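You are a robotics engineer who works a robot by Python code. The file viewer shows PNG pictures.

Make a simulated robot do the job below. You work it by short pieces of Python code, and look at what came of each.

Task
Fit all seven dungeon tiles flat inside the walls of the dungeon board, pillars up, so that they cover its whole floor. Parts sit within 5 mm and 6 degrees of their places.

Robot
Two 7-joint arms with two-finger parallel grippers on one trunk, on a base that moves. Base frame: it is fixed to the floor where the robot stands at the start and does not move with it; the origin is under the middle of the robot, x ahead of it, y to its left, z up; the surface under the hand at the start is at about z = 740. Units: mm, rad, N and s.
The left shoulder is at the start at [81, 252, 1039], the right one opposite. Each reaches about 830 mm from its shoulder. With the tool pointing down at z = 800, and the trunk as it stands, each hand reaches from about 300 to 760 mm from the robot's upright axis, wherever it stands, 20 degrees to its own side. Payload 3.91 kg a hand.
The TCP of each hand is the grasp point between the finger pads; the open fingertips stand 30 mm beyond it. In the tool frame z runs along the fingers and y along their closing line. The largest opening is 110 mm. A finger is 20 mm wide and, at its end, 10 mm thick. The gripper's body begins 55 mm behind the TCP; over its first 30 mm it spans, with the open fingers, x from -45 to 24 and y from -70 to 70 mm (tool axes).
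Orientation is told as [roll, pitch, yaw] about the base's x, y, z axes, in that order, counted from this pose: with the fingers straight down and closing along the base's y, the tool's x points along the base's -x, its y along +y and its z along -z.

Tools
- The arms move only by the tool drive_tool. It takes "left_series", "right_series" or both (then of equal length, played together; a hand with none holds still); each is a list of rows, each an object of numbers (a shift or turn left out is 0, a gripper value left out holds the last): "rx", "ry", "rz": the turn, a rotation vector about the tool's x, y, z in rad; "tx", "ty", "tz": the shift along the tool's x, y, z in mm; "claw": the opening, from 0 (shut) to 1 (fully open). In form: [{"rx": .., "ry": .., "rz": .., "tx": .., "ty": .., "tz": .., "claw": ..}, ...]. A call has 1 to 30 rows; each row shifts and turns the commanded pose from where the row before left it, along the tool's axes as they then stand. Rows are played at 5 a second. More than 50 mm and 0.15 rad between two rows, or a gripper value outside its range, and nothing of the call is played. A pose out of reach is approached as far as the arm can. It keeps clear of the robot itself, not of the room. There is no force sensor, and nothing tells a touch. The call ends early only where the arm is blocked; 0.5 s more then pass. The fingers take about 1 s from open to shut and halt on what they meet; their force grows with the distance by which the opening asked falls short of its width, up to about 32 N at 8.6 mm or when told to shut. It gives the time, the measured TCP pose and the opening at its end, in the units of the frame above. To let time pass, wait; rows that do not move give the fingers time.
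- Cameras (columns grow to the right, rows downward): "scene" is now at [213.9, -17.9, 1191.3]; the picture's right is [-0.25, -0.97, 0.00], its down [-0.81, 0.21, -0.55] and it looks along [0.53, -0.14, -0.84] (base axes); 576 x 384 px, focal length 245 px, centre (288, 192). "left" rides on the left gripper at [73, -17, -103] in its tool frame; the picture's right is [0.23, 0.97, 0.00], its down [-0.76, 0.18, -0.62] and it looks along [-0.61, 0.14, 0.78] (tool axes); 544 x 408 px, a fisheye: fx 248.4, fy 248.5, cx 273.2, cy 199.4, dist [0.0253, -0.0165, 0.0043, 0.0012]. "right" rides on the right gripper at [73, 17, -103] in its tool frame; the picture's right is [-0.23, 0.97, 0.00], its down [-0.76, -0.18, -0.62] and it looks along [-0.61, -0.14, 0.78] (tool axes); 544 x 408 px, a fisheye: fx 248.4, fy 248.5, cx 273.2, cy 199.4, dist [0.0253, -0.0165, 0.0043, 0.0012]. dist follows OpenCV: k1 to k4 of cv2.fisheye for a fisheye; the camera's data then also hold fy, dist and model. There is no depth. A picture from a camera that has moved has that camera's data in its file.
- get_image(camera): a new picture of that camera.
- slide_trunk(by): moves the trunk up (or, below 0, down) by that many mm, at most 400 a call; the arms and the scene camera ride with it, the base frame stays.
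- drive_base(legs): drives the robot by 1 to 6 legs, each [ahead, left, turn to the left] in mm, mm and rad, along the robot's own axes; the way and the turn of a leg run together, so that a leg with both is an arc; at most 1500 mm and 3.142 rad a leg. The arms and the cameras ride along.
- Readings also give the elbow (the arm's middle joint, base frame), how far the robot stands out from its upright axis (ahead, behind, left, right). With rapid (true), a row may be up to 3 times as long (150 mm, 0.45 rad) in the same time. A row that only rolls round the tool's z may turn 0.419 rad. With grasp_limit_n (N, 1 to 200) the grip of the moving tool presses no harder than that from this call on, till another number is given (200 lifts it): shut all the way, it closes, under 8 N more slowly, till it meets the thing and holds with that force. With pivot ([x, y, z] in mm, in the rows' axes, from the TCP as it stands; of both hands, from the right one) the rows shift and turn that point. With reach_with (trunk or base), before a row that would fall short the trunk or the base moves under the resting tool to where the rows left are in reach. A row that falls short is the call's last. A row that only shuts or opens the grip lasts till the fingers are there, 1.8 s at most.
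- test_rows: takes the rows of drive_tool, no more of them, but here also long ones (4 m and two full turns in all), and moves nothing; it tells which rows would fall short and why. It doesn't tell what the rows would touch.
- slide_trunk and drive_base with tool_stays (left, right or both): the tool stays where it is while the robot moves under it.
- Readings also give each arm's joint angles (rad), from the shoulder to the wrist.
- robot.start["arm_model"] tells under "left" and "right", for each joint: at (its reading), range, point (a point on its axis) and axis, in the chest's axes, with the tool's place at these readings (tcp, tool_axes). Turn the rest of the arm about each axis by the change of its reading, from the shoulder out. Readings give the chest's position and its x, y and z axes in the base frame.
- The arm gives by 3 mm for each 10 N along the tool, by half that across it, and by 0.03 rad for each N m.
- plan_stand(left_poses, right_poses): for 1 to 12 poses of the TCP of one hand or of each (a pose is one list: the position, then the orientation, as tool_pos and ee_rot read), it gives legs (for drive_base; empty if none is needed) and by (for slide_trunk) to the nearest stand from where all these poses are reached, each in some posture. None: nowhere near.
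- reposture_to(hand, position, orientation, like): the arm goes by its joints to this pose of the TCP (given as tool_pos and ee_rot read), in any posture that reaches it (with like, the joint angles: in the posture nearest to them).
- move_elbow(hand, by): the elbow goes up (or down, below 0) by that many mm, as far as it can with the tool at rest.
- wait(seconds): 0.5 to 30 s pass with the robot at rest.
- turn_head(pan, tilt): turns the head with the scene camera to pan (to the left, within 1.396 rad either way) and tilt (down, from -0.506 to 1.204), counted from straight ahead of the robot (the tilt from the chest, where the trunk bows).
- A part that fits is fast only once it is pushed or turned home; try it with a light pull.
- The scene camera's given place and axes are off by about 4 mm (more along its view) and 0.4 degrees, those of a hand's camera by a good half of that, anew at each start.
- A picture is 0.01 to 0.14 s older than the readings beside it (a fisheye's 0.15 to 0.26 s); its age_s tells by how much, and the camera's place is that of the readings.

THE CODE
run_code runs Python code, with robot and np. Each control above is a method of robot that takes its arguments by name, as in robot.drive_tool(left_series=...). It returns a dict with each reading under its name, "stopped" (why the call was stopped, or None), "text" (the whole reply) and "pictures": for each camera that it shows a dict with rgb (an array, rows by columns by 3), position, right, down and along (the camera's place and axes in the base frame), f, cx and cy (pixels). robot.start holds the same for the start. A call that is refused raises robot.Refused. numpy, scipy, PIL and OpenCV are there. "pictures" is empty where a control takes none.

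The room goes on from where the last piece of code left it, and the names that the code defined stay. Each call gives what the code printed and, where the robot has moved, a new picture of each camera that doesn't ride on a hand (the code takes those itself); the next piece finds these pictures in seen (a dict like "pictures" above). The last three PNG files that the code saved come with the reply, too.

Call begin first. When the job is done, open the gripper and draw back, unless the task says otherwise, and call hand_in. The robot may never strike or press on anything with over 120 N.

Request:
begin()

```text
The code runs in /workdir/runs/start0.
t: 0.0
left_tool_pos: [553.7, 108.7, 1077.4]
left_ee_rot: [-0.002, -0.001, 0.0]
left_width: 109.8
left_joint angles: [2.423, 0.333, -1.264, 1.307, 1.728, -2.011, 1.049]
left_elbow: [389.6, 332.3, 1132.0]
right_tool_pos: [449.5, -396.7, 1016.8]
right_ee_rot: [0.001, 0.0, -0.001]
right_width: 110.1
right_joint angles: [0.272, 2.155, 0.463, 1.869, 2.124, -1.491, 0.503]
right_elbow: [165.5, -522.5, 1215.4]
trunk travel left (down, up): [-300.0, 214.0]
robot x, y, heading: [2.1, 1.1, -0.002]
stands out: [605.0, 316.0, 411.0, 602.0]
chest position: [63.8, 0.3, 1050.5]
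chest axes: [[0.8328, 0.0, -0.5536], [0.0, 1.0, 0.0], [0.5536, 0.0, 0.8328]]
head pan, tilt: [-0.255, 0.99]
at 0 s; pictures: scene
```

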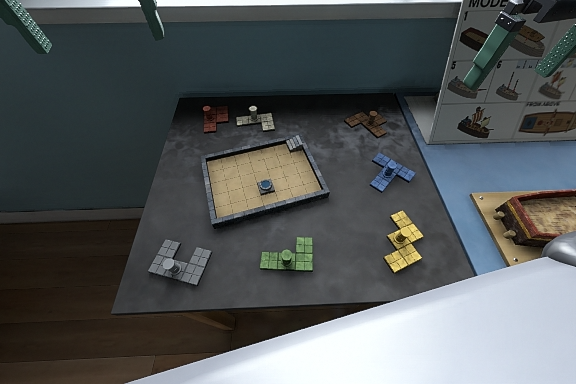

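```python
import json
from PIL import Image
import cv2
print(robot.start.keys())
print(robot.start['text'] if 'text' in robot.start else '')
print(robot.start['arm_model'])
def save(p,name,scale=2):
    im=Image.fromarray(p['rgb']); im=im.resize((im.width*scale,im.height*scale),Image.LANCZOS); im.save(name)
P={}
for c in ['scene','left','right']:
    r=robot.get_image(camera=c)
    p=r['pictures'][c]; P[c]=p
    print({k:v for k,v in p.items() if k!='rgb'})
    save(p,c+'.png')
print(r['text'])
```

```text
dict_keys(['stopped', 'text', 't', 'left_tool_pos', 'left_ee_rot', 'left_width', 'left_joint angles', 'left_elbow', 'right_tool_pos', 'right_ee_rot', 'right_width', 'right_joint angles', 'right_elbow', 'trunk travel left (down, up)', 'robot x, y, heading', 'stands out', 'chest position', 'chest axes', 'head pan, tilt', 'pictures', 'arm_model'])
t: 0.0
left_tool_pos: [553.7, 108.7, 1077.4]
left_ee_rot: [-0.002, -0.001, 0.0]
left_width: 109.8
left_joint angles: [2.423, 0.333, -1.264, 1.307, 1.728, -2.011, 1.049]
left_elbow: [389.6, 332.3, 1132.0]
right_tool_pos: [449.5, -396.7, 1016.8]
right_ee_rot: [0.001, 0.0, -0.001]
right_width: 110.1
right_joint angles: [0.272, 2.155, 0.463, 1.869, 2.124, -1.491, 0.503]
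right_elbow: [165.5, -522.5, 1215.4]
trunk travel left (down, up): [-300.0, 214.0]
robot x, y, heading: [2.1, 1.1, -0.002]
stands out: [605.0, 316.0, 411.0, 602.0]
chest position: [63.8, 0.3, 1050.5]
chest axes: [[0.8328, 0.0, -0.5536], [0.0, 1.0, 0.0], [0.5536, 0.0, 0.8328]]
head pan, tilt: [-0.255, 0.99]
{'left': {'at': [2.42287, 0.33249, -1.26344, 1.30708, 1.72823, -2.0101, 1.04894], 'range': [[-1.15192, 2.96706], [-0.40143, 2.56563], [-2.56563, 2.56563], [0.03491, 2.51327], [-2.86234, 2.86234], [-2.00713, 2.00713], [-3.00197, 3.00197]], 'point': [[20.0, 182.0, 0.0], [20.0, 252.0, 0.0], [82.1, 284.6, 71.0], [226.5, 333.6, 249.7], [258.4, 273.0, 326.3], [287.7, 109.1, 452.5], [318.2, 109.1, 406.7]], 'axis': [[0.0, -1.0, 0.0], [-0.7526, 0.0, 0.6585], [-0.6224, -0.3265, -0.7114], [0.7824, -0.2859, -0.5533], [-0.1403, 0.7847, -0.6039], [-0.7219, -0.4984, -0.48], [-0.5536, -0.0001, 0.8328]], 'slides': [False, False, False, False, False, False, False], 'tcp': [392.9, 109.1, 294.2], 'tool_axes': [[-0.8328, 0.0, -0.5536], [0.0, 1.0, 0.0001], [0.5536, 0.0001, -0.8328]]}, 'right': {'at': [0.27279, 2.15548, 0.46164, 1.8689, 2.12476, -1.48981, 0.50265], 'range': [[-1.15192, 2.96706], [-0.40143, 2.56563], [-2.56563, 2.56563], [0.03491, 2.51327], [-2.86234, 2.86234], [-2.00713, 2.00713], [-3.00197, 3.00197]], 'point': [[20.0, -182.0, 0.0], [20.0, -252.0, 0.0], [5.2, -335.3, 53.1], [-6.6, -522.1, 194.9], [71.8, -496.7, 256.3], [233.1, -396.4, 343.3], [263.5, -396.4, 297.5]], 'axis': [[0.0, -1.0, 0.0], [-0.963, 0.0, -0.2693], [-0.1487, -0.8339, 0.5316], [-0.6301, 0.4942, 0.599], [0.7722, 0.48, 0.4163], [0.401, -0.8764, 0.2667], [0.5537, 0.0, -0.8327]], 'slides': [False, False, False, False, False, False, False], 'tcp': [338.3, -396.4, 185.1], 'tool_axes': [[-0.8327, 0.0002, -0.5537],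 [0.0002, 1.0, 0.0001], [0.5537, 0.0, -0.8327]]}}
{'position': array([ 213.9,  -17.9, 1191.3]), 'right': array([-0.2524, -0.9676,  0.    ]), 'down': array([-0.8091,  0.211 , -0.5485]), 'along': array([ 0.5307, -0.1384, -0.8362]), 'f': 245.3, 'cx': 288.0, 'cy': 192.0, 'age_s': 0.124}
{'position': array([ 481.9,   91. , 1179.3]), 'right': array([-0.2276,  0.9737, -0.0022]), 'down': array([0.7616, 0.1794, 0.6229]), 'along': array([ 0.6068,  0.1401, -0.7824]), 'f': 248.4, 'cx': 273.2, 'cy': 199.4, 'fy': 248.5, 'dist': array([ 0.0253, -0.0165,  0.0043,  0.0012]), 'model': 'fisheye', 'age_s': 0.158}
{'position': array([ 376. , -379.7, 1120.4]), 'right': array([2.290e-01, 9.734e-01, 5.000e-04]), 'down': array([ 0.7613, -0.1794,  0.6231]), 'along': array([ 0.6066, -0.1423, -0.7822]), 'f': 248.4, 'cx': 273.2, 'cy': 199.4, 'fy': 248.5, 'dist': array([ 0.0253, -0.0165,  0.0043,  0.0012]), 'model': 'fisheye', 'age_s': 0.23}
taken
at 0 s; pictures: scene.png, left.png, right.png
```

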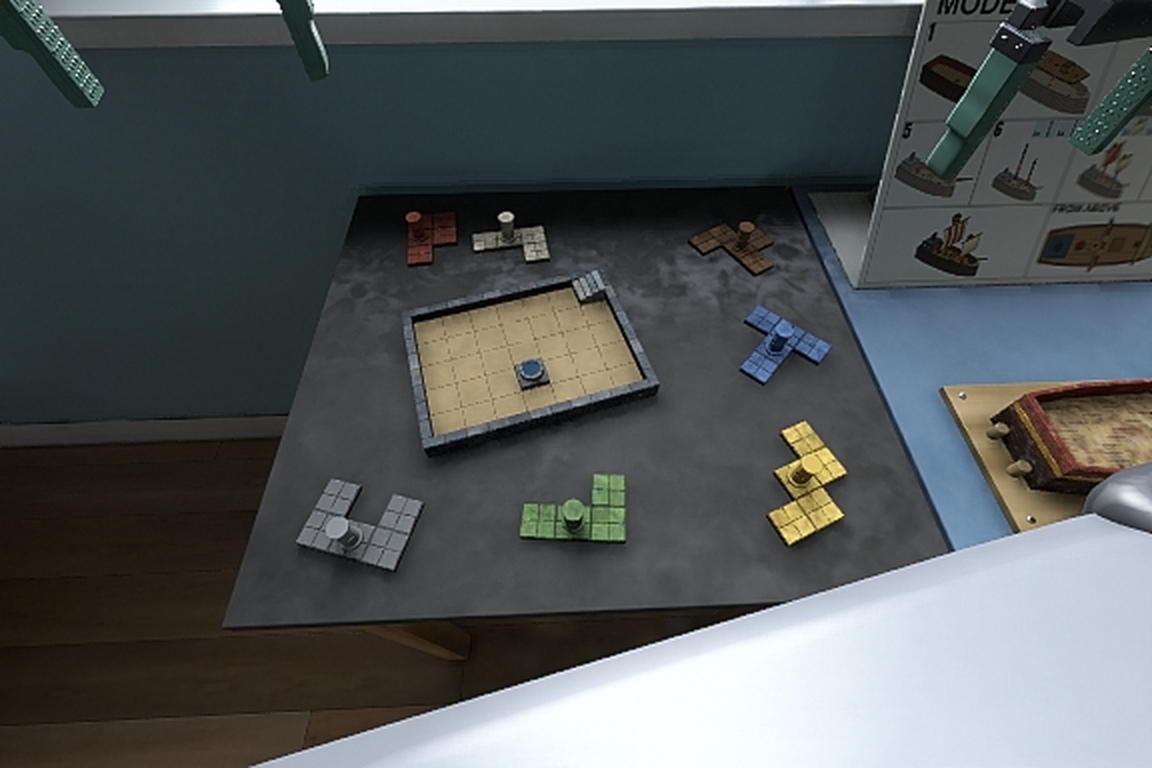

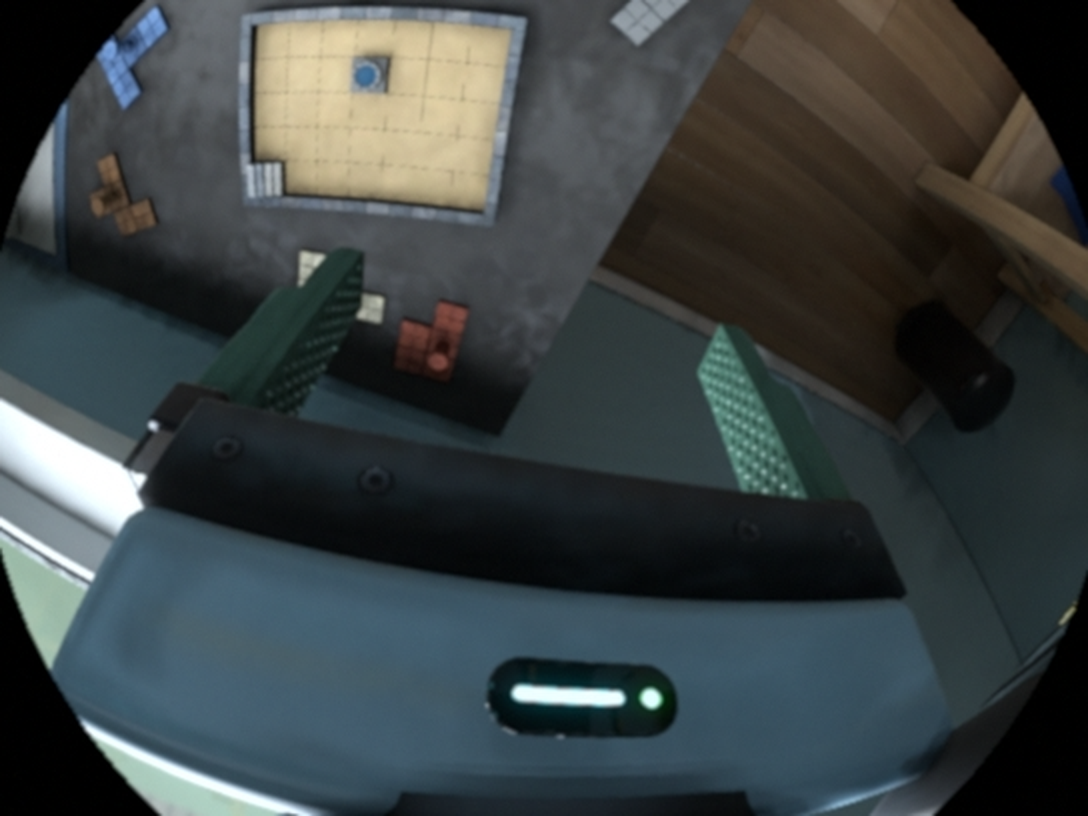

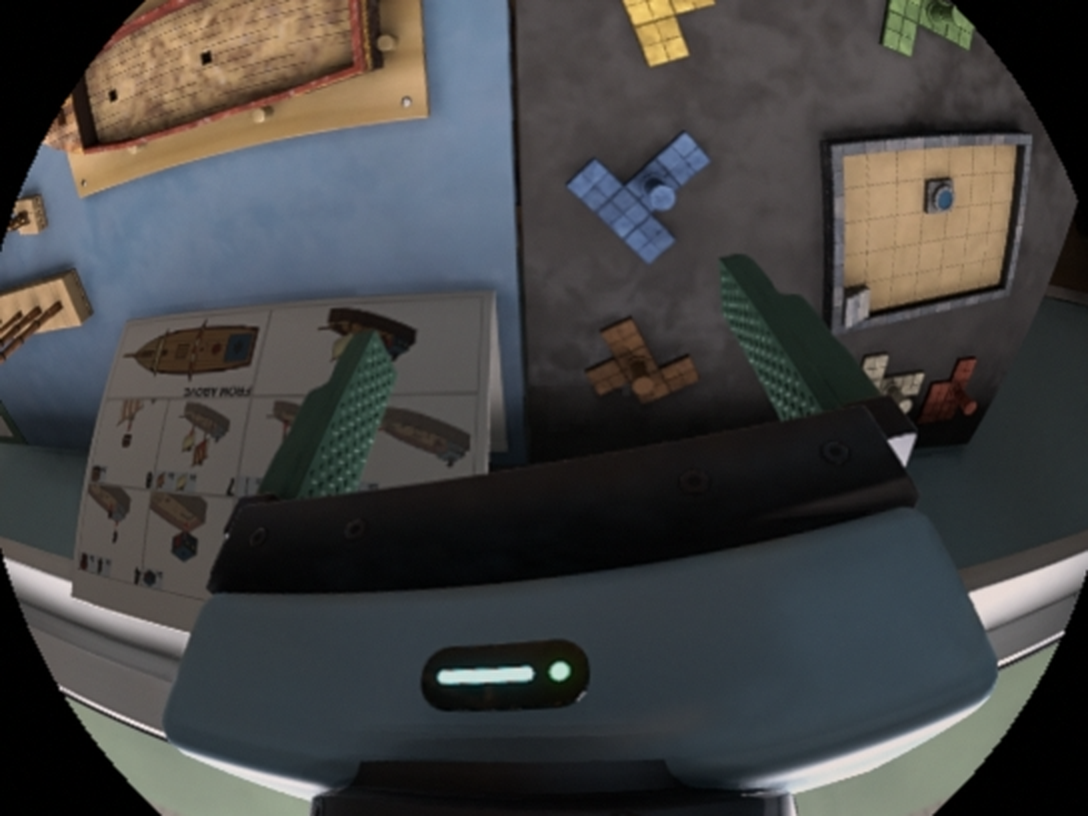

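```python
from scipy.spatial.transform import Rotation as Rot
def proj(p,X):
    X=np.asarray(X,float); d=X-p['position']
    x=d@p['right']; y=d@p['down']; z=d@p['along']
    if p.get('model')=='fisheye':
        r=np.hypot(x,y); th=np.arctan2(r,z); k=p['dist']
        td=th*(1+k[0]*th**2+k[1]*th**4+k[2]*th**6+k[3]*th**8)
        s=td/np.maximum(r,1e-9)
        return np.stack([p['cx']+p['f']*x*s,p['cy']+p['fy']*y*s],-1)
    z=np.where(z>1,z,1e-3)
    return np.stack([p['cx']+p['f']*x/z,p['cy']+p['f']*y/z],-1)
def ray(p,uv):
    uv=np.asarray(uv,float)
    a=(uv[...,0]-p['cx'])/p['f']; b=(uv[...,1]-p['cy'])/p.get('fy',p['f'])
    if p.get('model')=='fisheye':
        td=np.hypot(a,b); th=td.copy(); k=p['dist']
        for _ in range(15):
            th=td/(1+k[0]*th**2+k[1]*th**4+k[2]*th**6+k[3]*th**8)
        s=np.sin(th)/np.maximum(td,1e-9)
        v=np.stack([a*s,b*s,np.cos(th)],-1)
    else:
        v=np.stack([a,b,np.ones_like(a)],-1); v=v/np.linalg.norm(v,axis=-1,keepdims=True)
    return v@np.array([p['right'],p['down'],p['along']])
def back(p,uv,z):
    d=ray(p,uv); t=(z-p['position'][2])/d[...,2]
    return p['position']+d*t[...,None]
def ortho(p,z,xr,yr,s=2.0,grid=50,interp=cv2.INTER_CUBIC):
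    # up=+x, left=+y
    xs=np.arange(xr[1],xr[0],-1/s); ys=np.arange(yr[1],yr[0],-1/s)
    Xg,Yg=np.meshgrid(xs,ys,indexing='ij')
    uv=proj(p,np.stack([Xg,Yg,np.full_like(Xg,z)],-1)).astype(np.float32)
    im=cv2.remap(p['rgb'],uv[...,0],uv[...,1],interp)
    if grid:
        for x in np.arange(np.ceil(xr[0]/grid)*grid,xr[1],grid):
            r=int(round((xr[1]-x)*s)); cv2.line(im,(0,r),(12,r),(255,255,0),1); cv2.putText(im,str(int(x)),(14,r+4),0,0.4,(255,255,0),1)
            for y in np.arange(np.ceil(yr[0]/grid)*grid,yr[1],grid):
                c=int(round((yr[1]-y)*s)); cv2.drawMarker(im,(c,r),(255,0,255),cv2.MARKER_CROSS,5,1)
        for y in np.arange(np.ceil(yr[0]/grid)*grid,yr[1],grid):
            c=int(round((yr[1]-y)*s)); cv2.line(im,(c,0),(c,12),(255,255,0),1); cv2.putText(im,str(int(y)),(c-12,24),0,0.4,(255,255,0),1)
    return im
for c in P:
    Image.fromarray(ortho(P[c],745,(200,850),(-450,250),1.6)).save('o_'+c+'.png')
```

```text
at 0 s; pictures: o_scene.png, o_left.png, o_right.png
```

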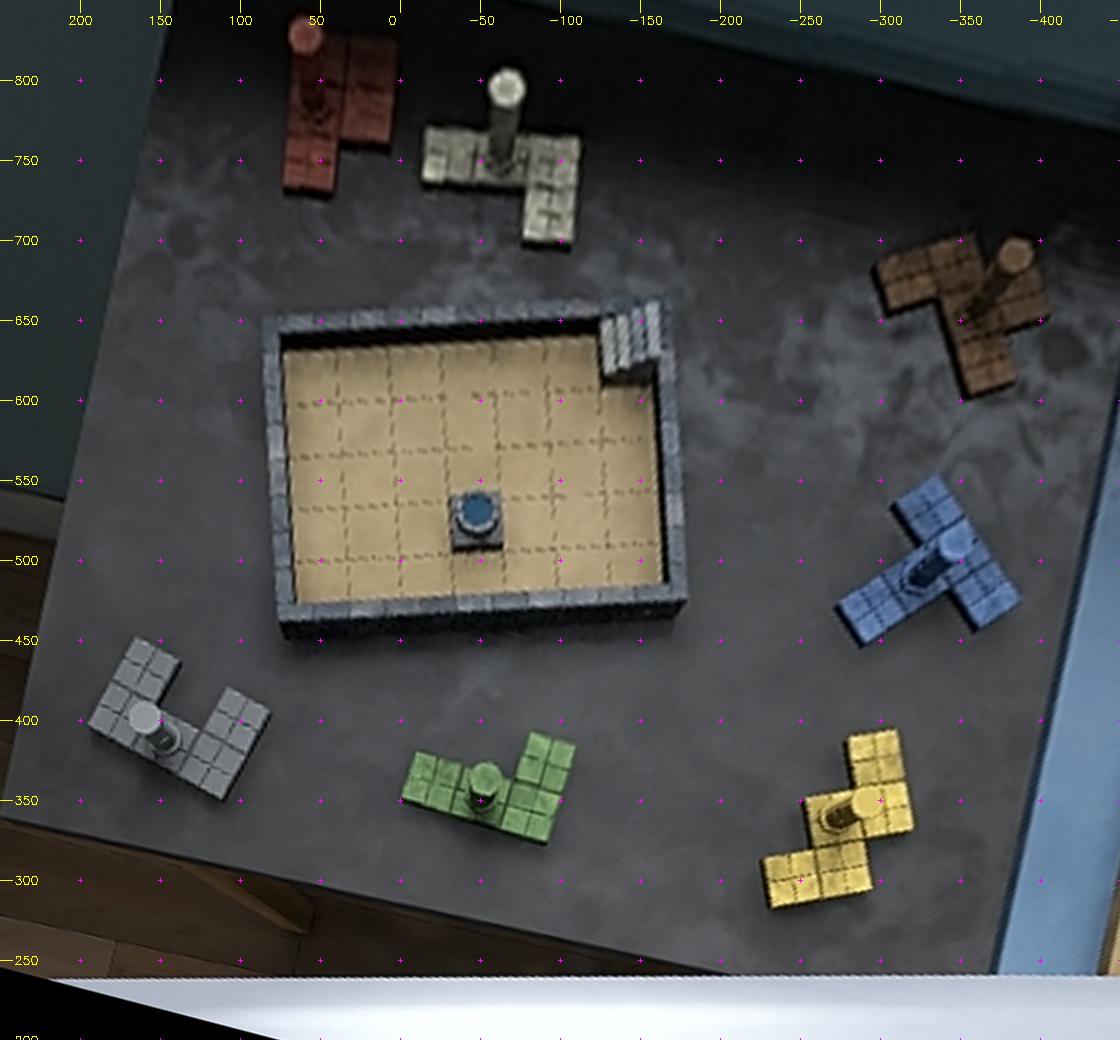

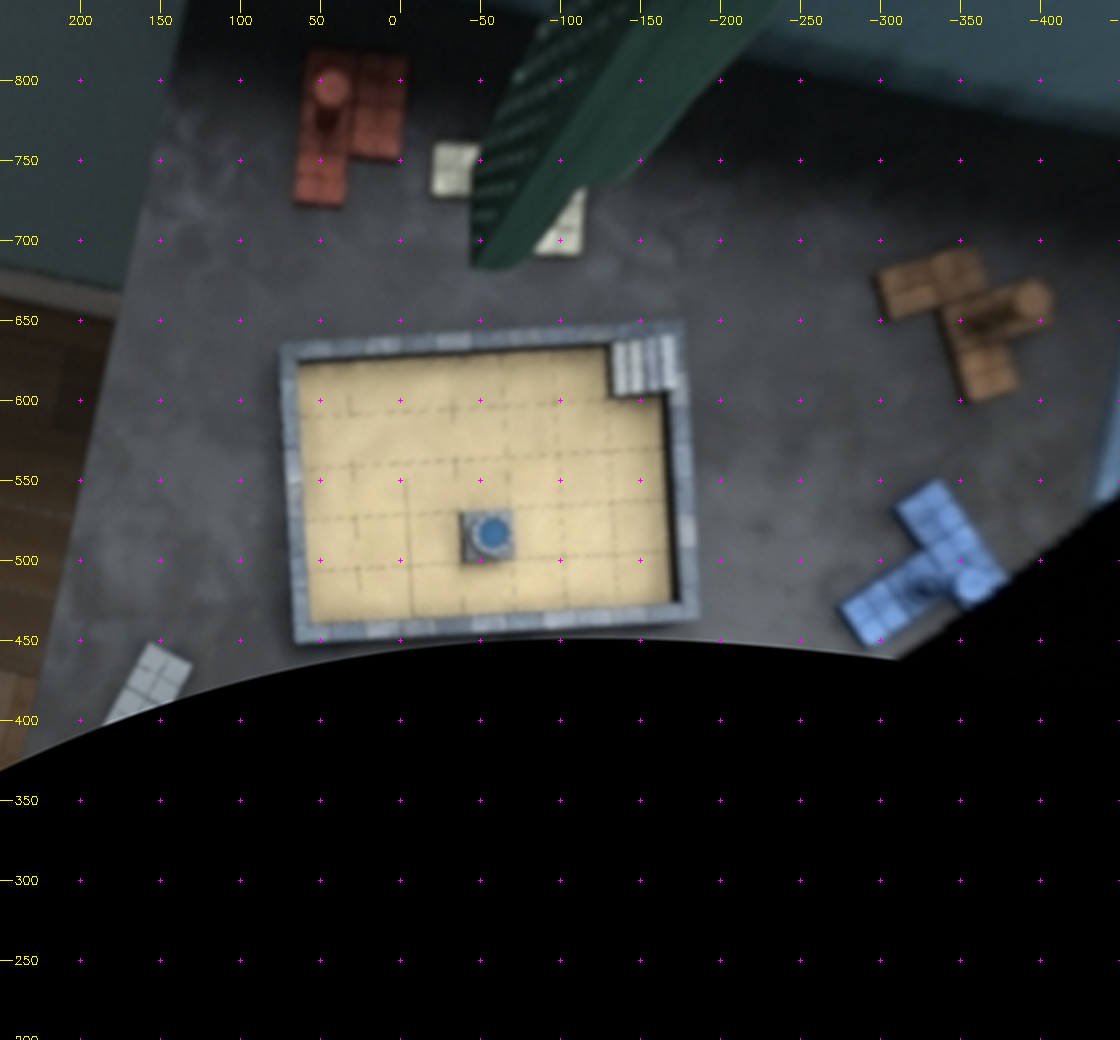

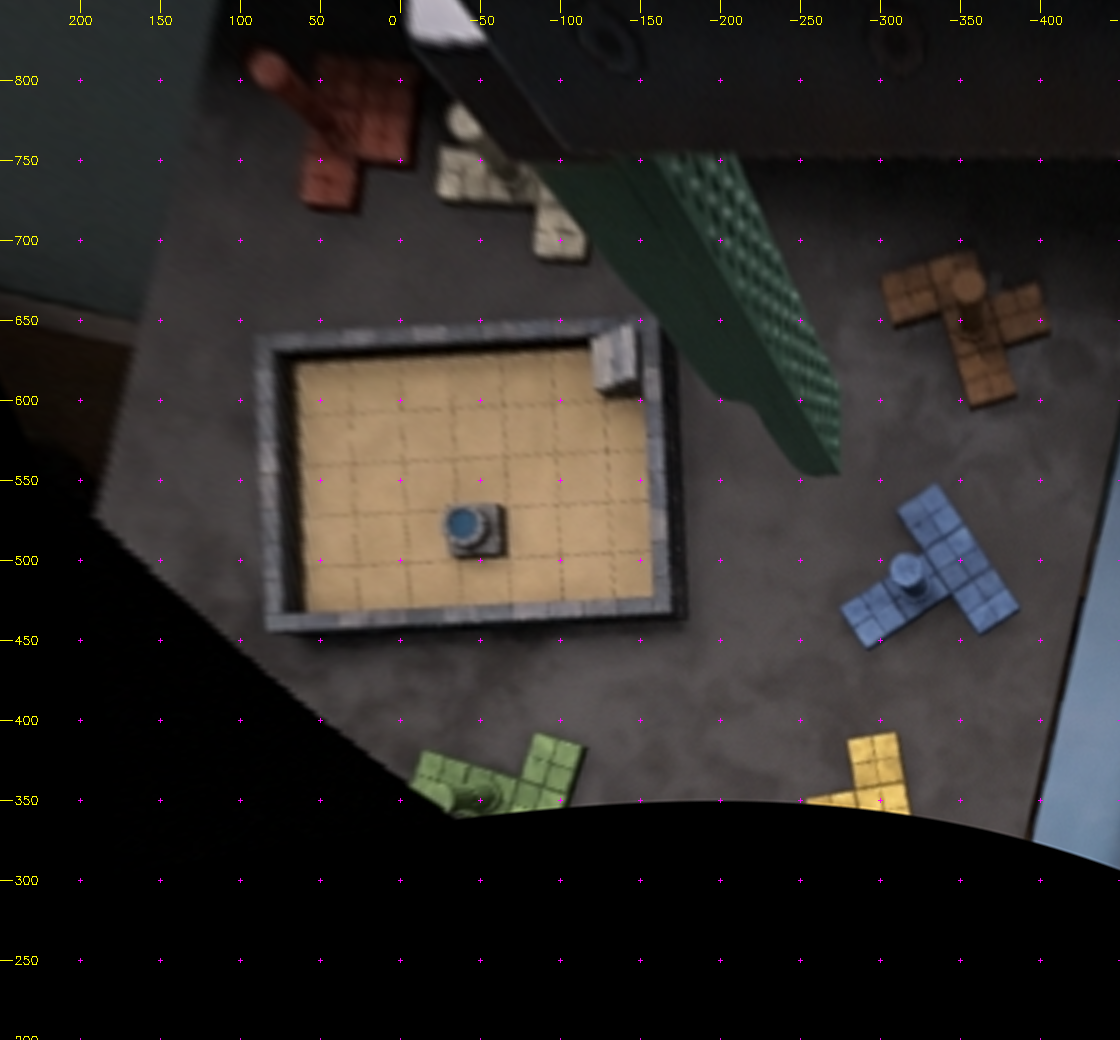

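```python
# cells (col,row) relative to pillar cell; col = -y (right), row = +x
SH={'red':[(0,-1),(0,0),(0,1),(1,0),(1,1)],
'white':[(-1,0),(0,0),(1,0),(1,-1)],
'green':[(-1,0),(0,0),(1,0),(1,1)],
'brown':[(-1,1),(0,1),(0,0),(1,0),(0,-1)],
'blue':[(-1,0),(0,0),(1,0),(1,-1),(1,1)],
'yellow':[(-1,-1),(0,-1),(0,0),(1,0),(1,1)],
'gray':[(-1,1),(-1,0),(0,0),(1,0),(1,1)]}
def rotc(c,k):
    for _ in range(k%4): c=[(-b,a) for a,b in c]
    return c
free={(c,r) for c in range(7) for r in range(5)}-{(3,1),(6,4)}
sols=[]
def solve(free,left,pl):
    if not left: sols.append(dict(pl)); return
    t=min(free)
    for n in left:
        for k in range(4):
            cs=rotc(SH[n],k); m=min(cs); o=(t[0]-m[0],t[1]-m[1])
            cc={(a+o[0],b+o[1]) for a,b in cs}
            if cc<=free:
                pl[n]=(k,o); solve(free-cc,[x for x in left if x!=n],pl); del pl[n]
solve(free,list(SH),{})
print(len(sols))
for s in sols:
    g=[['##']*7 for _ in range(5)]
    for n,(k,o) in s.items():
        for a,b in rotc(SH[n],k): g[b+o[1]][a+o[0]]=(n[:2] if n!='gray' else 'gy').upper() if (a,b)==(0,0) else (n[:2] if n!='gray' else 'gy')
    print(s); print('\n'.join(' '.join(r) for r in g[::-1]))
```

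```text
1
{'red': (1, (1, 0)), 'gray': (3, (0, 3)), 'green': (1, (2, 2)), 'blue': (1, (3, 3)), 'yellow': (0, (4, 1)), 'brown': (1, (5, 3)), 'white': (3, (6, 1))}
gy gy bl bl bl br ##
GY gr gr BL br BR br
gy gy GR bl br ye wh
re re gr ## YE ye WH
re RE re ye ye wh wh
at 0 s; pictures: none, as the robot has not moved
```

```python
import time
SOL=sols[0]
R0=np.diag([-1.,1,-1])
def Rof(e): return Rot.from_euler('xyz',e).as_matrix()@R0
def eof(R): return Rot.from_matrix(R@R0).as_euler('xyz')
S=dict(robot.start)
def upd(r):
    for k,v in r.items():
        if k not in('pictures',): S[k]=v
    return r
def pose(h): return np.array(S[h+'_tool_pos'],float),Rof(S[h+'_ee_rot'])
def mkrows(p0,Ra,p1,Rb,step=40,astep=0.13,claw=None,nmin=1):
    rv=Rot.from_matrix(Ra.T@Rb).as_rotvec()
    n=int(max(nmin,np.ceil(np.linalg.norm(p1-p0)/step),np.ceil(np.linalg.norm(rv)/astep)))
    rows=[];R=Ra.copy()
    for i in range(n):
        t=R.T@((p1-p0)/n); w=rv/n
        d=dict(tx=float(t[0]),ty=float(t[1]),tz=float(t[2]),rx=float(w[0]),ry=float(w[1]),rz=float(w[2]))
        if claw is not None: d['claw']=float(claw)
        rows.append(d); R=R@Rot.from_rotvec(w).as_matrix()
    return rows
pk={'red':(775,45),'white':(742,-65),'brown':(645,-358),'blue':(485,-320),'yellow':(340,-270),'green':(350,-52),'gray':(388,147)}
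for n,(x,y) in pk.items():
    for h in ['left','right']:
        try:
            r=robot.plan_stand(**{h+'_poses':[[x,y,790,0,0,0]]})
            print(n,h,r['text'])
        except Exception as e: print(n,h,e)
```

```text
red left legs: [[75.0, 0.0, 0.0], [0.0, 0.0, -0.524]]
by: -100.0
red right legs: [[0.0, 0.0, 1.047]]
by: -100.0
white left legs: [[75.0, 0.0, 0.0], [0.0, 0.0, -0.524]]
by: -100.0
white right legs: [[75.0, 0.0, 0.0], [0.0, 0.0, 0.524]]
by: 0.0
brown left legs: [[0.0, -75.0, 0.0], [0.0, 0.0, -1.047]]
by: 0.0
brown right legs: [[75.0, 0.0, 0.0]]
by: 0.0
blue left legs: [[0.0, -75.0, 0.0], [0.0, 0.0, -0.524]]
by: 0.0
blue right legs: []
by: 0.0
yellow left legs: [[-75.0, -150.0, 0.0]]
by: 0.0
yellow right legs: []
by: 0.0
green left legs: []
by: 0.0
green right legs: []
by: 0.0
gray left legs: []
by: 0.0
gray right legs: []
by: 0.0
at 0 s; pictures: scene
```

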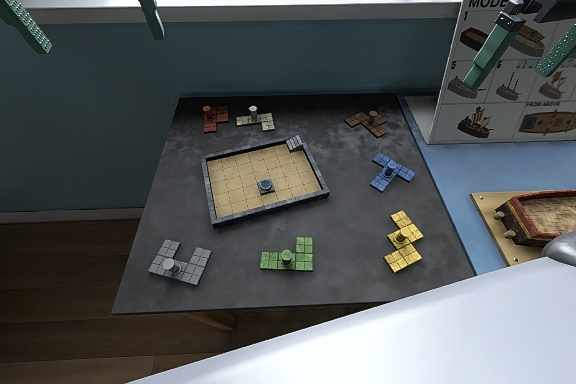

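```python
from scipy.optimize import least_squares
AM=robot.start['arm_model']
def rodr(a,t):
    K=np.array([[0,-a[2],a[1]],[a[2],0,-a[0]],[-a[1],a[0],0]]); return np.eye(3)+np.sin(t)*K+(1-np.cos(t))*K@K
def fk(h,q,chest=None,full=False):
    m=AM[h]; R=np.eye(3); t=np.zeros(3); pts=[];axs=[]
    for i in range(7):
        a=np.array(m['axis'][i]); a=a/np.linalg.norm(a); p=np.array(m['point'][i])
        pts.append(R@p+t); axs.append(R@a)
        Ri=rodr(a,q[i]-m['at'][i]); t=R@(p-Ri@p)+t; R=R@Ri
    P_=R@np.array(m['tcp'])+t; Rt=R@np.array(m['tool_axes']).T
    cp,C=chest if chest else (np.array(S['chest position']),np.array(S['chest axes']).T)
    if full: return cp+C@P_,C@Rt,np.array(pts)@C.T+cp,np.array(axs)@C.T
    return cp+C@P_,C@Rt
def ik(h,p,R,q0,chest=None,it=80,margin=0.03):
    rg=np.array(AM[h]['range']); lo=rg[:,0]+margin; hi=rg[:,1]-margin; q=np.clip(np.array(q0,float),lo,hi)
    for _ in range(it):
        P_,Rt,pts,axs=fk(h,q,chest,True)
        e=np.r_[(p-P_)/300,Rot.from_matrix(R@Rt.T).as_rotvec()]
        if np.linalg.norm(e)<5e-4: return q,True
        J=np.r_[np.cross(axs,P_-pts).T/300,axs.T]
        W=np.ones(7)
        for k in range(3):
            Jw=J*W; dq=W*(Jw.T@np.linalg.solve(Jw@Jw.T+1e-3*np.eye(6),e))
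            bad=((q<=lo+1e-6)&(dq<0))|((q>=hi-1e-6)&(dq>0))
            if not bad.any(): break
            W[bad]=0
        dq*=min(1,0.3/np.abs(dq).max()); q=np.clip(q+dq,lo,hi)
    return q,False
for h in ['left','right']:
    print(fk(h,S[h+'_joint angles'])[0],S[h+'_tool_pos'])
def Ry_(deg): return Rof([0,0,np.radians(deg)])
def yawrange(h,p,chest=None):
    out=''
    for a in range(-180,180,15):
        q0=np.array(AM[h]['at']); ok=False
        for d7 in [0,1.5,-1.5,3,-3]:
            q=q0.copy(); q[6]=np.clip(q[6]+d7,-2.9,2.9)
            q,ok=ik(h,np.array(p,float),Ry_(a),q,chest,it=40)
            if ok: break
        out+=('%5.1f'%q[6] if ok else '    .')
    return out
print(' '*22+''.join('%5d'%a for a in range(-180,180,15)))
for n,(x,y) in list(pk.items())+[('b0',(480,10)),('b1',(585,45)),('b2',(590,-115)),('b3',(525,-150))]:
    for h in ['left','right']:
        print('%-12s %-9s'%(n,h)+yawrange(h,[x,y,790]))
```

```text
[ 553.93204726  109.86235397 1077.92404153] [553.7, 108.7, 1077.4]
[ 447.9475233  -396.09214247 1017.37915696] [449.5, -396.7, 1016.8]
                       -180 -165 -150 -135 -120 -105  -90  -75  -60  -45  -30  -15    0   15   30   45   60   75   90  105  120  135  150  165
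red          left         .    .    .    .    .    .    .    .    .    .    .    .    .    .    .    .    .    .    .    .    .    .    .    .
red          right        .    .    .    .    .    .    .    .    .    .    .    .    .    .    .    .    .    .    .    .    .    .    .    .
white        left         .    .    .    .    .    .    .    .    .    .    .    .    .    .    .    .    .    .    .    .    .    .    .    .
white        right        .    .    .    .    .    .    .    .    .    .    .    .    .    .    .    .    .    .    .    .    .    .    .    .
brown        left         .    .    .    .    .    .    .    .    .    .    .    .    .    .    .    .    .    .    .    .    .    .    .    .
brown        right     -2.8    .  2.9  2.7  2.4  2.2  1.9  1.6  1.4  1.1  0.8  0.6  0.3  0.1 -0.2 -0.5 -0.7 -1.0 -1.3 -1.5 -1.8 -2.0 -2.3 -2.5
blue         left         .    .    .    .    .    .    .    .    .    .    .    .    .    .    .    .    .    .    .    .    .    .    .    .
blue         right     -2.3 -2.6 -2.8    .  2.8  2.5  2.3  2.0  1.8  1.5  1.3  1.0  0.8  0.5  0.3  0.0 -0.2 -0.5 -0.7 -1.0 -1.3 -1.5 -1.8 -2.0
yellow       left         .    .    .    .    .    .    .    .    .    .    .    .    .    .    .    .    .    .    .    .    .    .    .    .
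yellow       right     -1.8 -2.0 -2.3 -2.6 -2.8    .  3.0  2.7  2.4  2.2  1.9  1.6  1.4  1.1  0.8  0.6  0.3  0.1 -0.2 -0.5 -0.7 -1.0 -1.3 -1.5
green        left      -1.3 -1.0 -0.8 -0.5 -0.2  0.0  0.3  0.5  0.8  1.1  1.3  1.6  1.9  2.1  2.4  2.7  2.9  3.0 -2.9 -2.6 -2.3 -2.1 -1.8 -1.6
code5:29: RuntimeWarning: divide by zero encountered in scalar divide
  dq*=min(1,0.3/np.abs(dq).max()); q=np.clip(q+dq,lo,hi)
green        right        .    .    .    .    .    .    .    .    .    .    .    .    .    .    .    .    .    .    .    .    .    .    .    .
gray         left      -1.6 -1.4 -1.1 -0.9 -0.6 -0.3 -0.1  0.2  0.5  0.7  1.0  1.2  1.5  1.8  2.0  2.3  2.6  2.8  3.0 -3.0 -2.7 -2.4 -2.2 -1.9
gray         right        .    .    .    .    .    .    .    .    .    .    .    .    .    .    .    .    .    .    .    .    .    .    .    .
b0           left      -1.7 -1.5 -1.2 -0.9 -0.7 -0.4 -0.2  0.1  0.4  0.6  0.9  1.2  1.4  1.7  1.9  2.2  2.5  2.7  3.0  3.0 -2.8 -2.5 -2.2 -2.0
b0           right        .    .    .    .    .    .    .    .    .    .    .    .    .    .    .    .    .    .    .    .    .    .    .    .
b1           left      -2.1 -1.8 -1.6 -1.3 -1.0 -0.8 -0.5 -0.3  0.0  0.3  0.5  0.8  1.1  1.3  1.6  1.8  2.1  2.4  2.6  2.9  3.0 -2.9 -2.6 -2.3
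b1           right        .    .    .    .    .    .    .    .    .    .    .    .    .    .    .    .    .    .    .    .    .    .    .    .
b2           left      -2.2 -2.0 -1.7 -1.4 -1.2 -0.9 -0.7 -0.4 -0.1  0.1  0.4  0.7  0.9  1.2  1.4  1.7  2.0  2.2  2.5  2.8    .    . -2.7 -2.5
b2           right        .    .    .    .    .    .    .    .    .    .    .    .    .    .    .    .    .    .    .    .    .    .    .    .
b3           left      -1.9 -1.7 -1.4 -1.2 -0.9 -0.6 -0.4 -0.1  0.2  0.4  0.7  0.9  1.2  1.5  1.7  2.0  2.3  2.5  2.8  3.0    . -2.7 -2.5 -2.2
b3           right        .    .    .    .    .    .    .    .    .    .    .    .    .    .    .    .    .    .    .    .    .    .    .    .
at 0 s; pictures: none, as the robot has not moved
```

```python
np.set_printoptions(precision=2,suppress=True,linewidth=160)
def status(h):
    p,R=pose(h); print(h,'pos',p,'rot(deg)',np.degrees(S[h+'_ee_rot']),'w',S[h+'_width'],'q',np.array(S[h+'_joint angles']),'elb',S[h+'_elbow'],'t',S['t'])
def drive(h,rows,**kw):
    r=None
    for i in range(0,len(rows),30):
        r=upd(robot.drive_tool(**{h+'_series':rows[i:i+30]},**kw))
        if r['stopped']: print('STOPPED',r['stopped']); break
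    return r
def goto(h,p,R=None,step=40,astep=0.13,claw=None,test=True,**kw):
    p0,Ra=pose(h)
    if R is None: R=Ra
    elif np.isscalar(R): R=Ry_(R)
    rows=mkrows(p0,Ra,np.array(p,float),R,step,astep,claw)
    return drive(h,rows,**kw)
def trows(h,p,R):
    p0,Ra=pose(h)
    if np.isscalar(R): R=Ry_(R)
    rows=mkrows(p0,Ra,np.array(p,float),R,60,0.2)
    return robot.test_rows(**{h+'_series':rows})
PICS=[]
def snap(c,tag=''):
    r=robot.get_image(camera=c); p=r['pictures'][c]; p['cam']=c; p['tag']=tag
    if c!='scene': p['tool']=pose(c); p['q']=list(S[c+'_joint angles']); p['w']=S[c+'_width']
    p['base']=list(S['robot x, y, heading']); p['id']=len(PICS)
    PICS.append(p); return p
print(trows('left',[560,-20,900],0)['text'])
print(trows('right',[560,-80,900],0)['text'])
r=goto('left',[560,-20,900],0); print(r['text'])
p=snap('left','board0'); save(p,'a.png'); print({k:v for k,v in p.items() if k!='rgb'})
```

```text
every row is in reach
right hand would fall short: row 5, 6 (row 5: joint 2 at its end (1 is at the shoulder); short by 19.0 mm and 0.0 rad; another posture of the arm reaches the last pose; with reach_with the robot looks for a place from which the rows are in reach)
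t: 1.9
left_tool_pos: [558.8, -19.7, 899.3]
left_ee_rot: [-0.002, -0.001, 0.0]
left_width: 109.8
left_joint angles: [2.299, 0.084, -1.621, 1.253, 1.716, -1.58, 1.168]
left_elbow: [411.0, 251.2, 1081.6]
right_tool_pos: [449.3, -396.6, 1016.5]
right_ee_rot: [0.001, 0.0, -0.001]
right_width: 110.1
right_joint angles: [0.276, 2.157, 0.461, 1.868, 2.128, -1.491, 0.501]
right_elbow: [165.5, -522.6, 1213.8]
left joints allow a turn about the tool's z of: [4.014, -2.094]
trunk travel left (down, up): [-300.0, 214.0]
robot x, y, heading: [2.1, 1.1, -0.002]
stands out: [608.0, 316.0, 318.0, 602.0]
chest position: [63.6, 0.8, 1048.8]
chest axes: [[0.8322, 0.0, -0.5545], [0.0, 1.0, -0.0001], [0.5545, 0.0001, 0.8322]]
head pan, tilt: [-0.255, 0.99]
{'position': array([ 486.7,  -38.6, 1001.9]), 'right': array([-0.23,  0.97,  0.  ]), 'down': array([0.76, 0.18, 0.62]), 'along': array([ 0.61,  0.14, -0.78]), 'f': 248.4, 'cx': 273.2, 'cy': 199.4, 'fy': 248.5, 'dist': array([ 0.03, -0.02,  0.  ,  0.  ]), 'model': 'fisheye', 'age_s': 0.177, 'cam': 'left', 'tag': 'board0', 'tool': (array([558.8, -19.7, 899.3]), array([[-1.,  0.,  0.],
       [ 0.,  1., -0.],
       [-0., -0., -1.]])), 'q': [2.299, 0.084, -1.621, 1.253, 1.716, -1.58, 1.168], 'w': 109.8, 'base': [2.1, 1.1, -0.002], 'id': 0}
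at 2 s; pictures: scene, a.png
```

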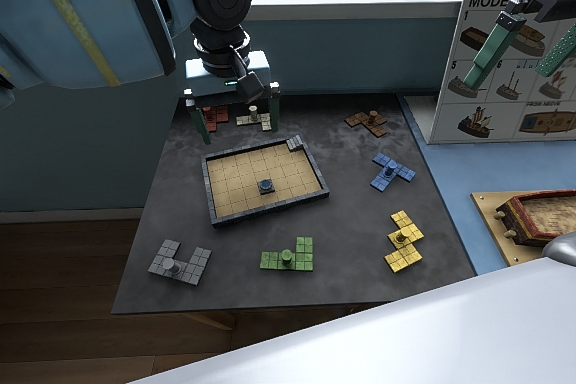

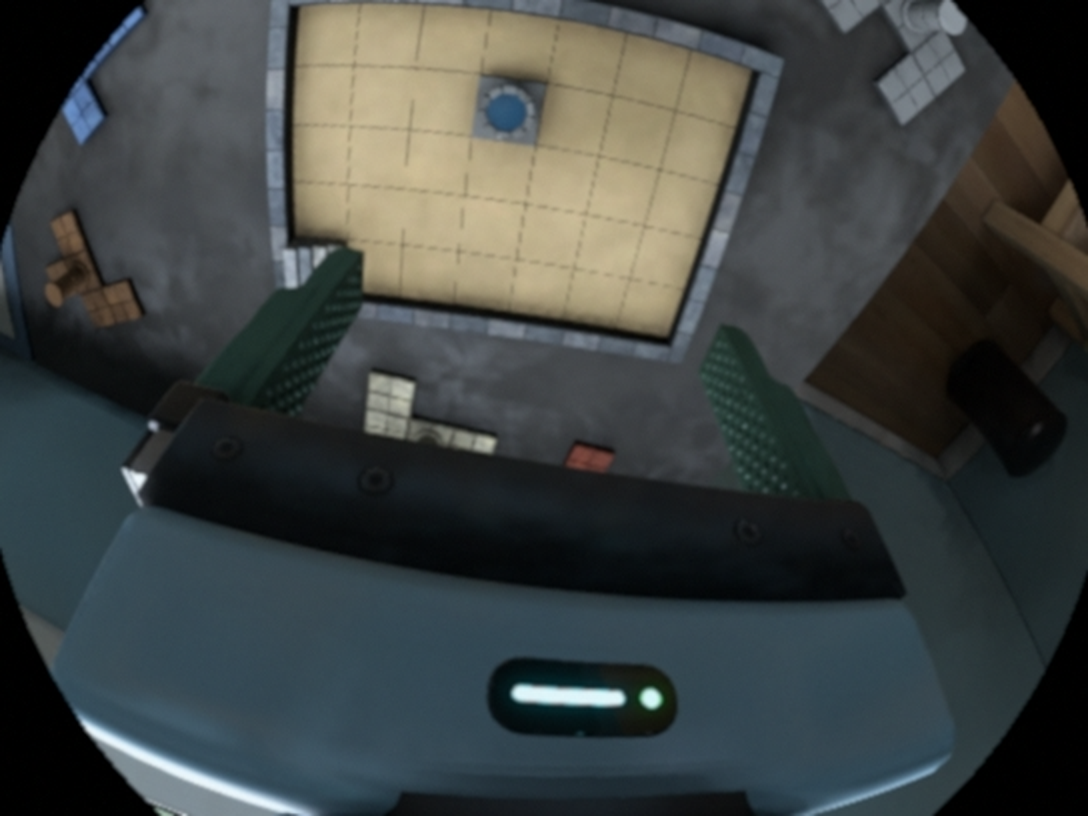

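```python
views=[([520,-50,870],0),([540,-20,860],45),([540,-30,860],85),([520,-50,860],-45),([550,-70,860],-90),([540,-60,870],-135)]
for pos,yaw in views:
    r=goto('left',pos,yaw,astep=0.14)
    robot.wait(seconds=0.5); 
    upd(robot.wait(seconds=0.5))
    status('left')
    p=snap('left','board')
def mosaic(ps,name,cols=2,scale=1.5):
    ims=[cv2.resize(p['rgb'] if isinstance(p,dict) else p,None,fx=scale,fy=scale,interpolation=cv2.INTER_CUBIC) for p in ps]
    h=max(i.shape[0] for i in ims); w=max(i.shape[1] for i in ims)
    rows=int(np.ceil(len(ims)/cols)); M=np.zeros((rows*h,cols*w,3),np.uint8)
    for k,i in enumerate(ims): M[(k//cols)*h:(k//cols)*h+i.shape[0],(k%cols)*w:(k%cols)*w+i.shape[1]]=i
    Image.fromarray(M).save(name)
mosaic(PICS[1:7],'a.png',2,1.3)
```

```text
left pos [521.  -51.5 869.3] rot(deg) [-0.11 -0.06  0.  ] w 109.8 q [ 2.26  0.05 -1.63  1.37  1.68 -1.53  1.31] elb [411.8, 238.9, 1067.2] t 3.7
left pos [540.2 -17.6 862.4] rot(deg) [ 0.4  -0.17 44.92] w 109.8 q [ 2.25  0.12 -1.66  1.37  1.68 -1.52  2.03] elb [415.4, 260.7, 1064.9] t 6.3
left pos [540.8 -30.5 858.4] rot(deg) [ 0.06  0.11 85.03] w 109.8 q [ 2.23  0.09 -1.66  1.33  1.67 -1.51  2.73] elb [410.7, 250.4, 1067.7] t 8.6
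left pos [518.2 -50.8 861.3] rot(deg) [  0.     0.11 -44.75] w 109.8 q [ 2.21  0.05 -1.61  1.37  1.63 -1.55  0.54] elb [415.5, 243.6, 1058.1] t 13.4
left pos [550.9 -68.4 859.5] rot(deg) [  0.06  -0.06 -90.13] w 109.8 q [ 2.2  -0.04 -1.6   1.16  1.62 -1.56 -0.37] elb [412.2, 206.4, 1048.7] t 16.0
left pos [540.3 -60.3 870.4] rot(deg) [   0.06    0.17 -135.16] w 109.8 q [ 2.22 -0.   -1.59  1.24  1.63 -1.57 -1.11] elb [411.3, 222.8, 1058.5] t 18.6
at 19 s; pictures: scene, a.png
```

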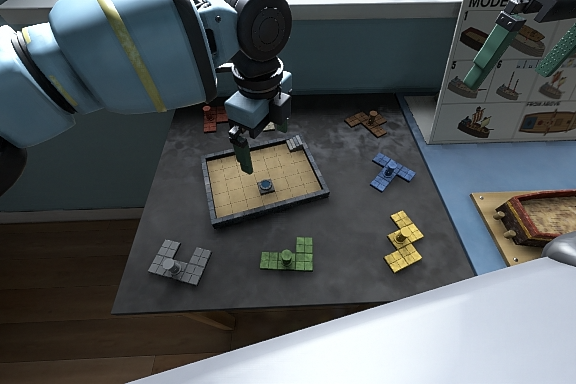

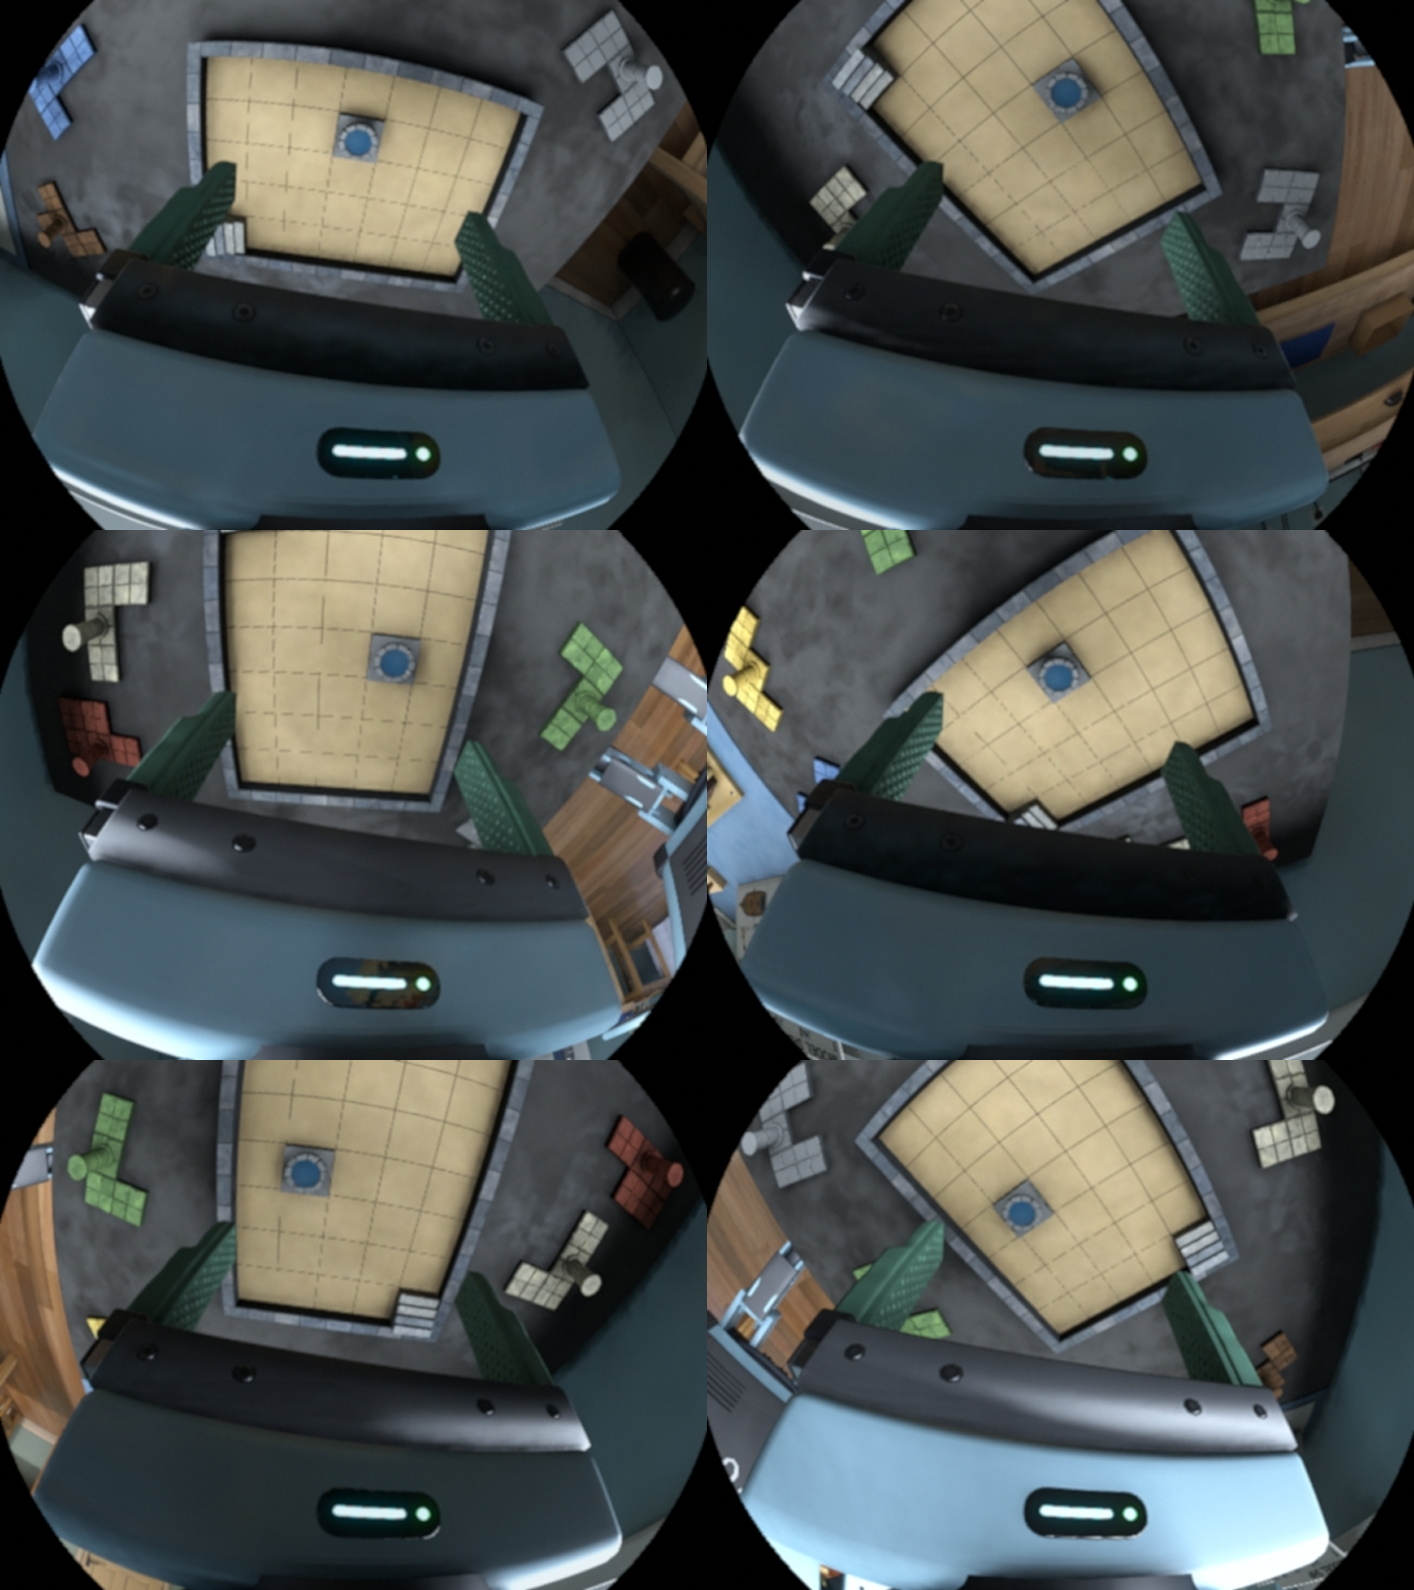

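```python
def camR(p): return np.array([p['right'],p['down'],p['along']]).T
for p in PICS:
    t,R=p['tool']; print(R.T@(p['position']-t), np.degrees(Rot.from_matrix(R.T@camR(p)).as_rotvec()), fk('left',p['q'])[0]-t)
ims=[ortho(p,745,(430,680),(-200,100),2.2) for p in PICS[1:7]]
mosaic(ims,'a.png',2,1)
```

```text
[  72.    -19.11 -102.63] [-32.65 -25.72  73.82] [ 0.38 -1.38  1.05]
[  73.3   -17.11 -103.84] [-32.6  -25.69  73.83] [-0.36  0.74  1.96]
[  73.42  -17.99 -101.25] [-32.62 -25.84  73.79] [-0.4  -0.62 -0.11]
[  72.59  -17.04 -103.17] [-32.52 -25.72  73.8 ] [-1.19 -0.49 -5.94]
[  72.33  -15.88 -101.36] [-32.61 -25.87  73.76] [ 0.66  0.36 -2.94]
[  72.86  -17.46 -101.79] [-32.54 -25.99  73.85] [-0.19 -0.78  1.98]
[  72.39  -16.65 -103.  ] [-32.41 -25.78  73.58] [-1.03 -0.34 -0.04]
at 19 s; pictures: a.png
```

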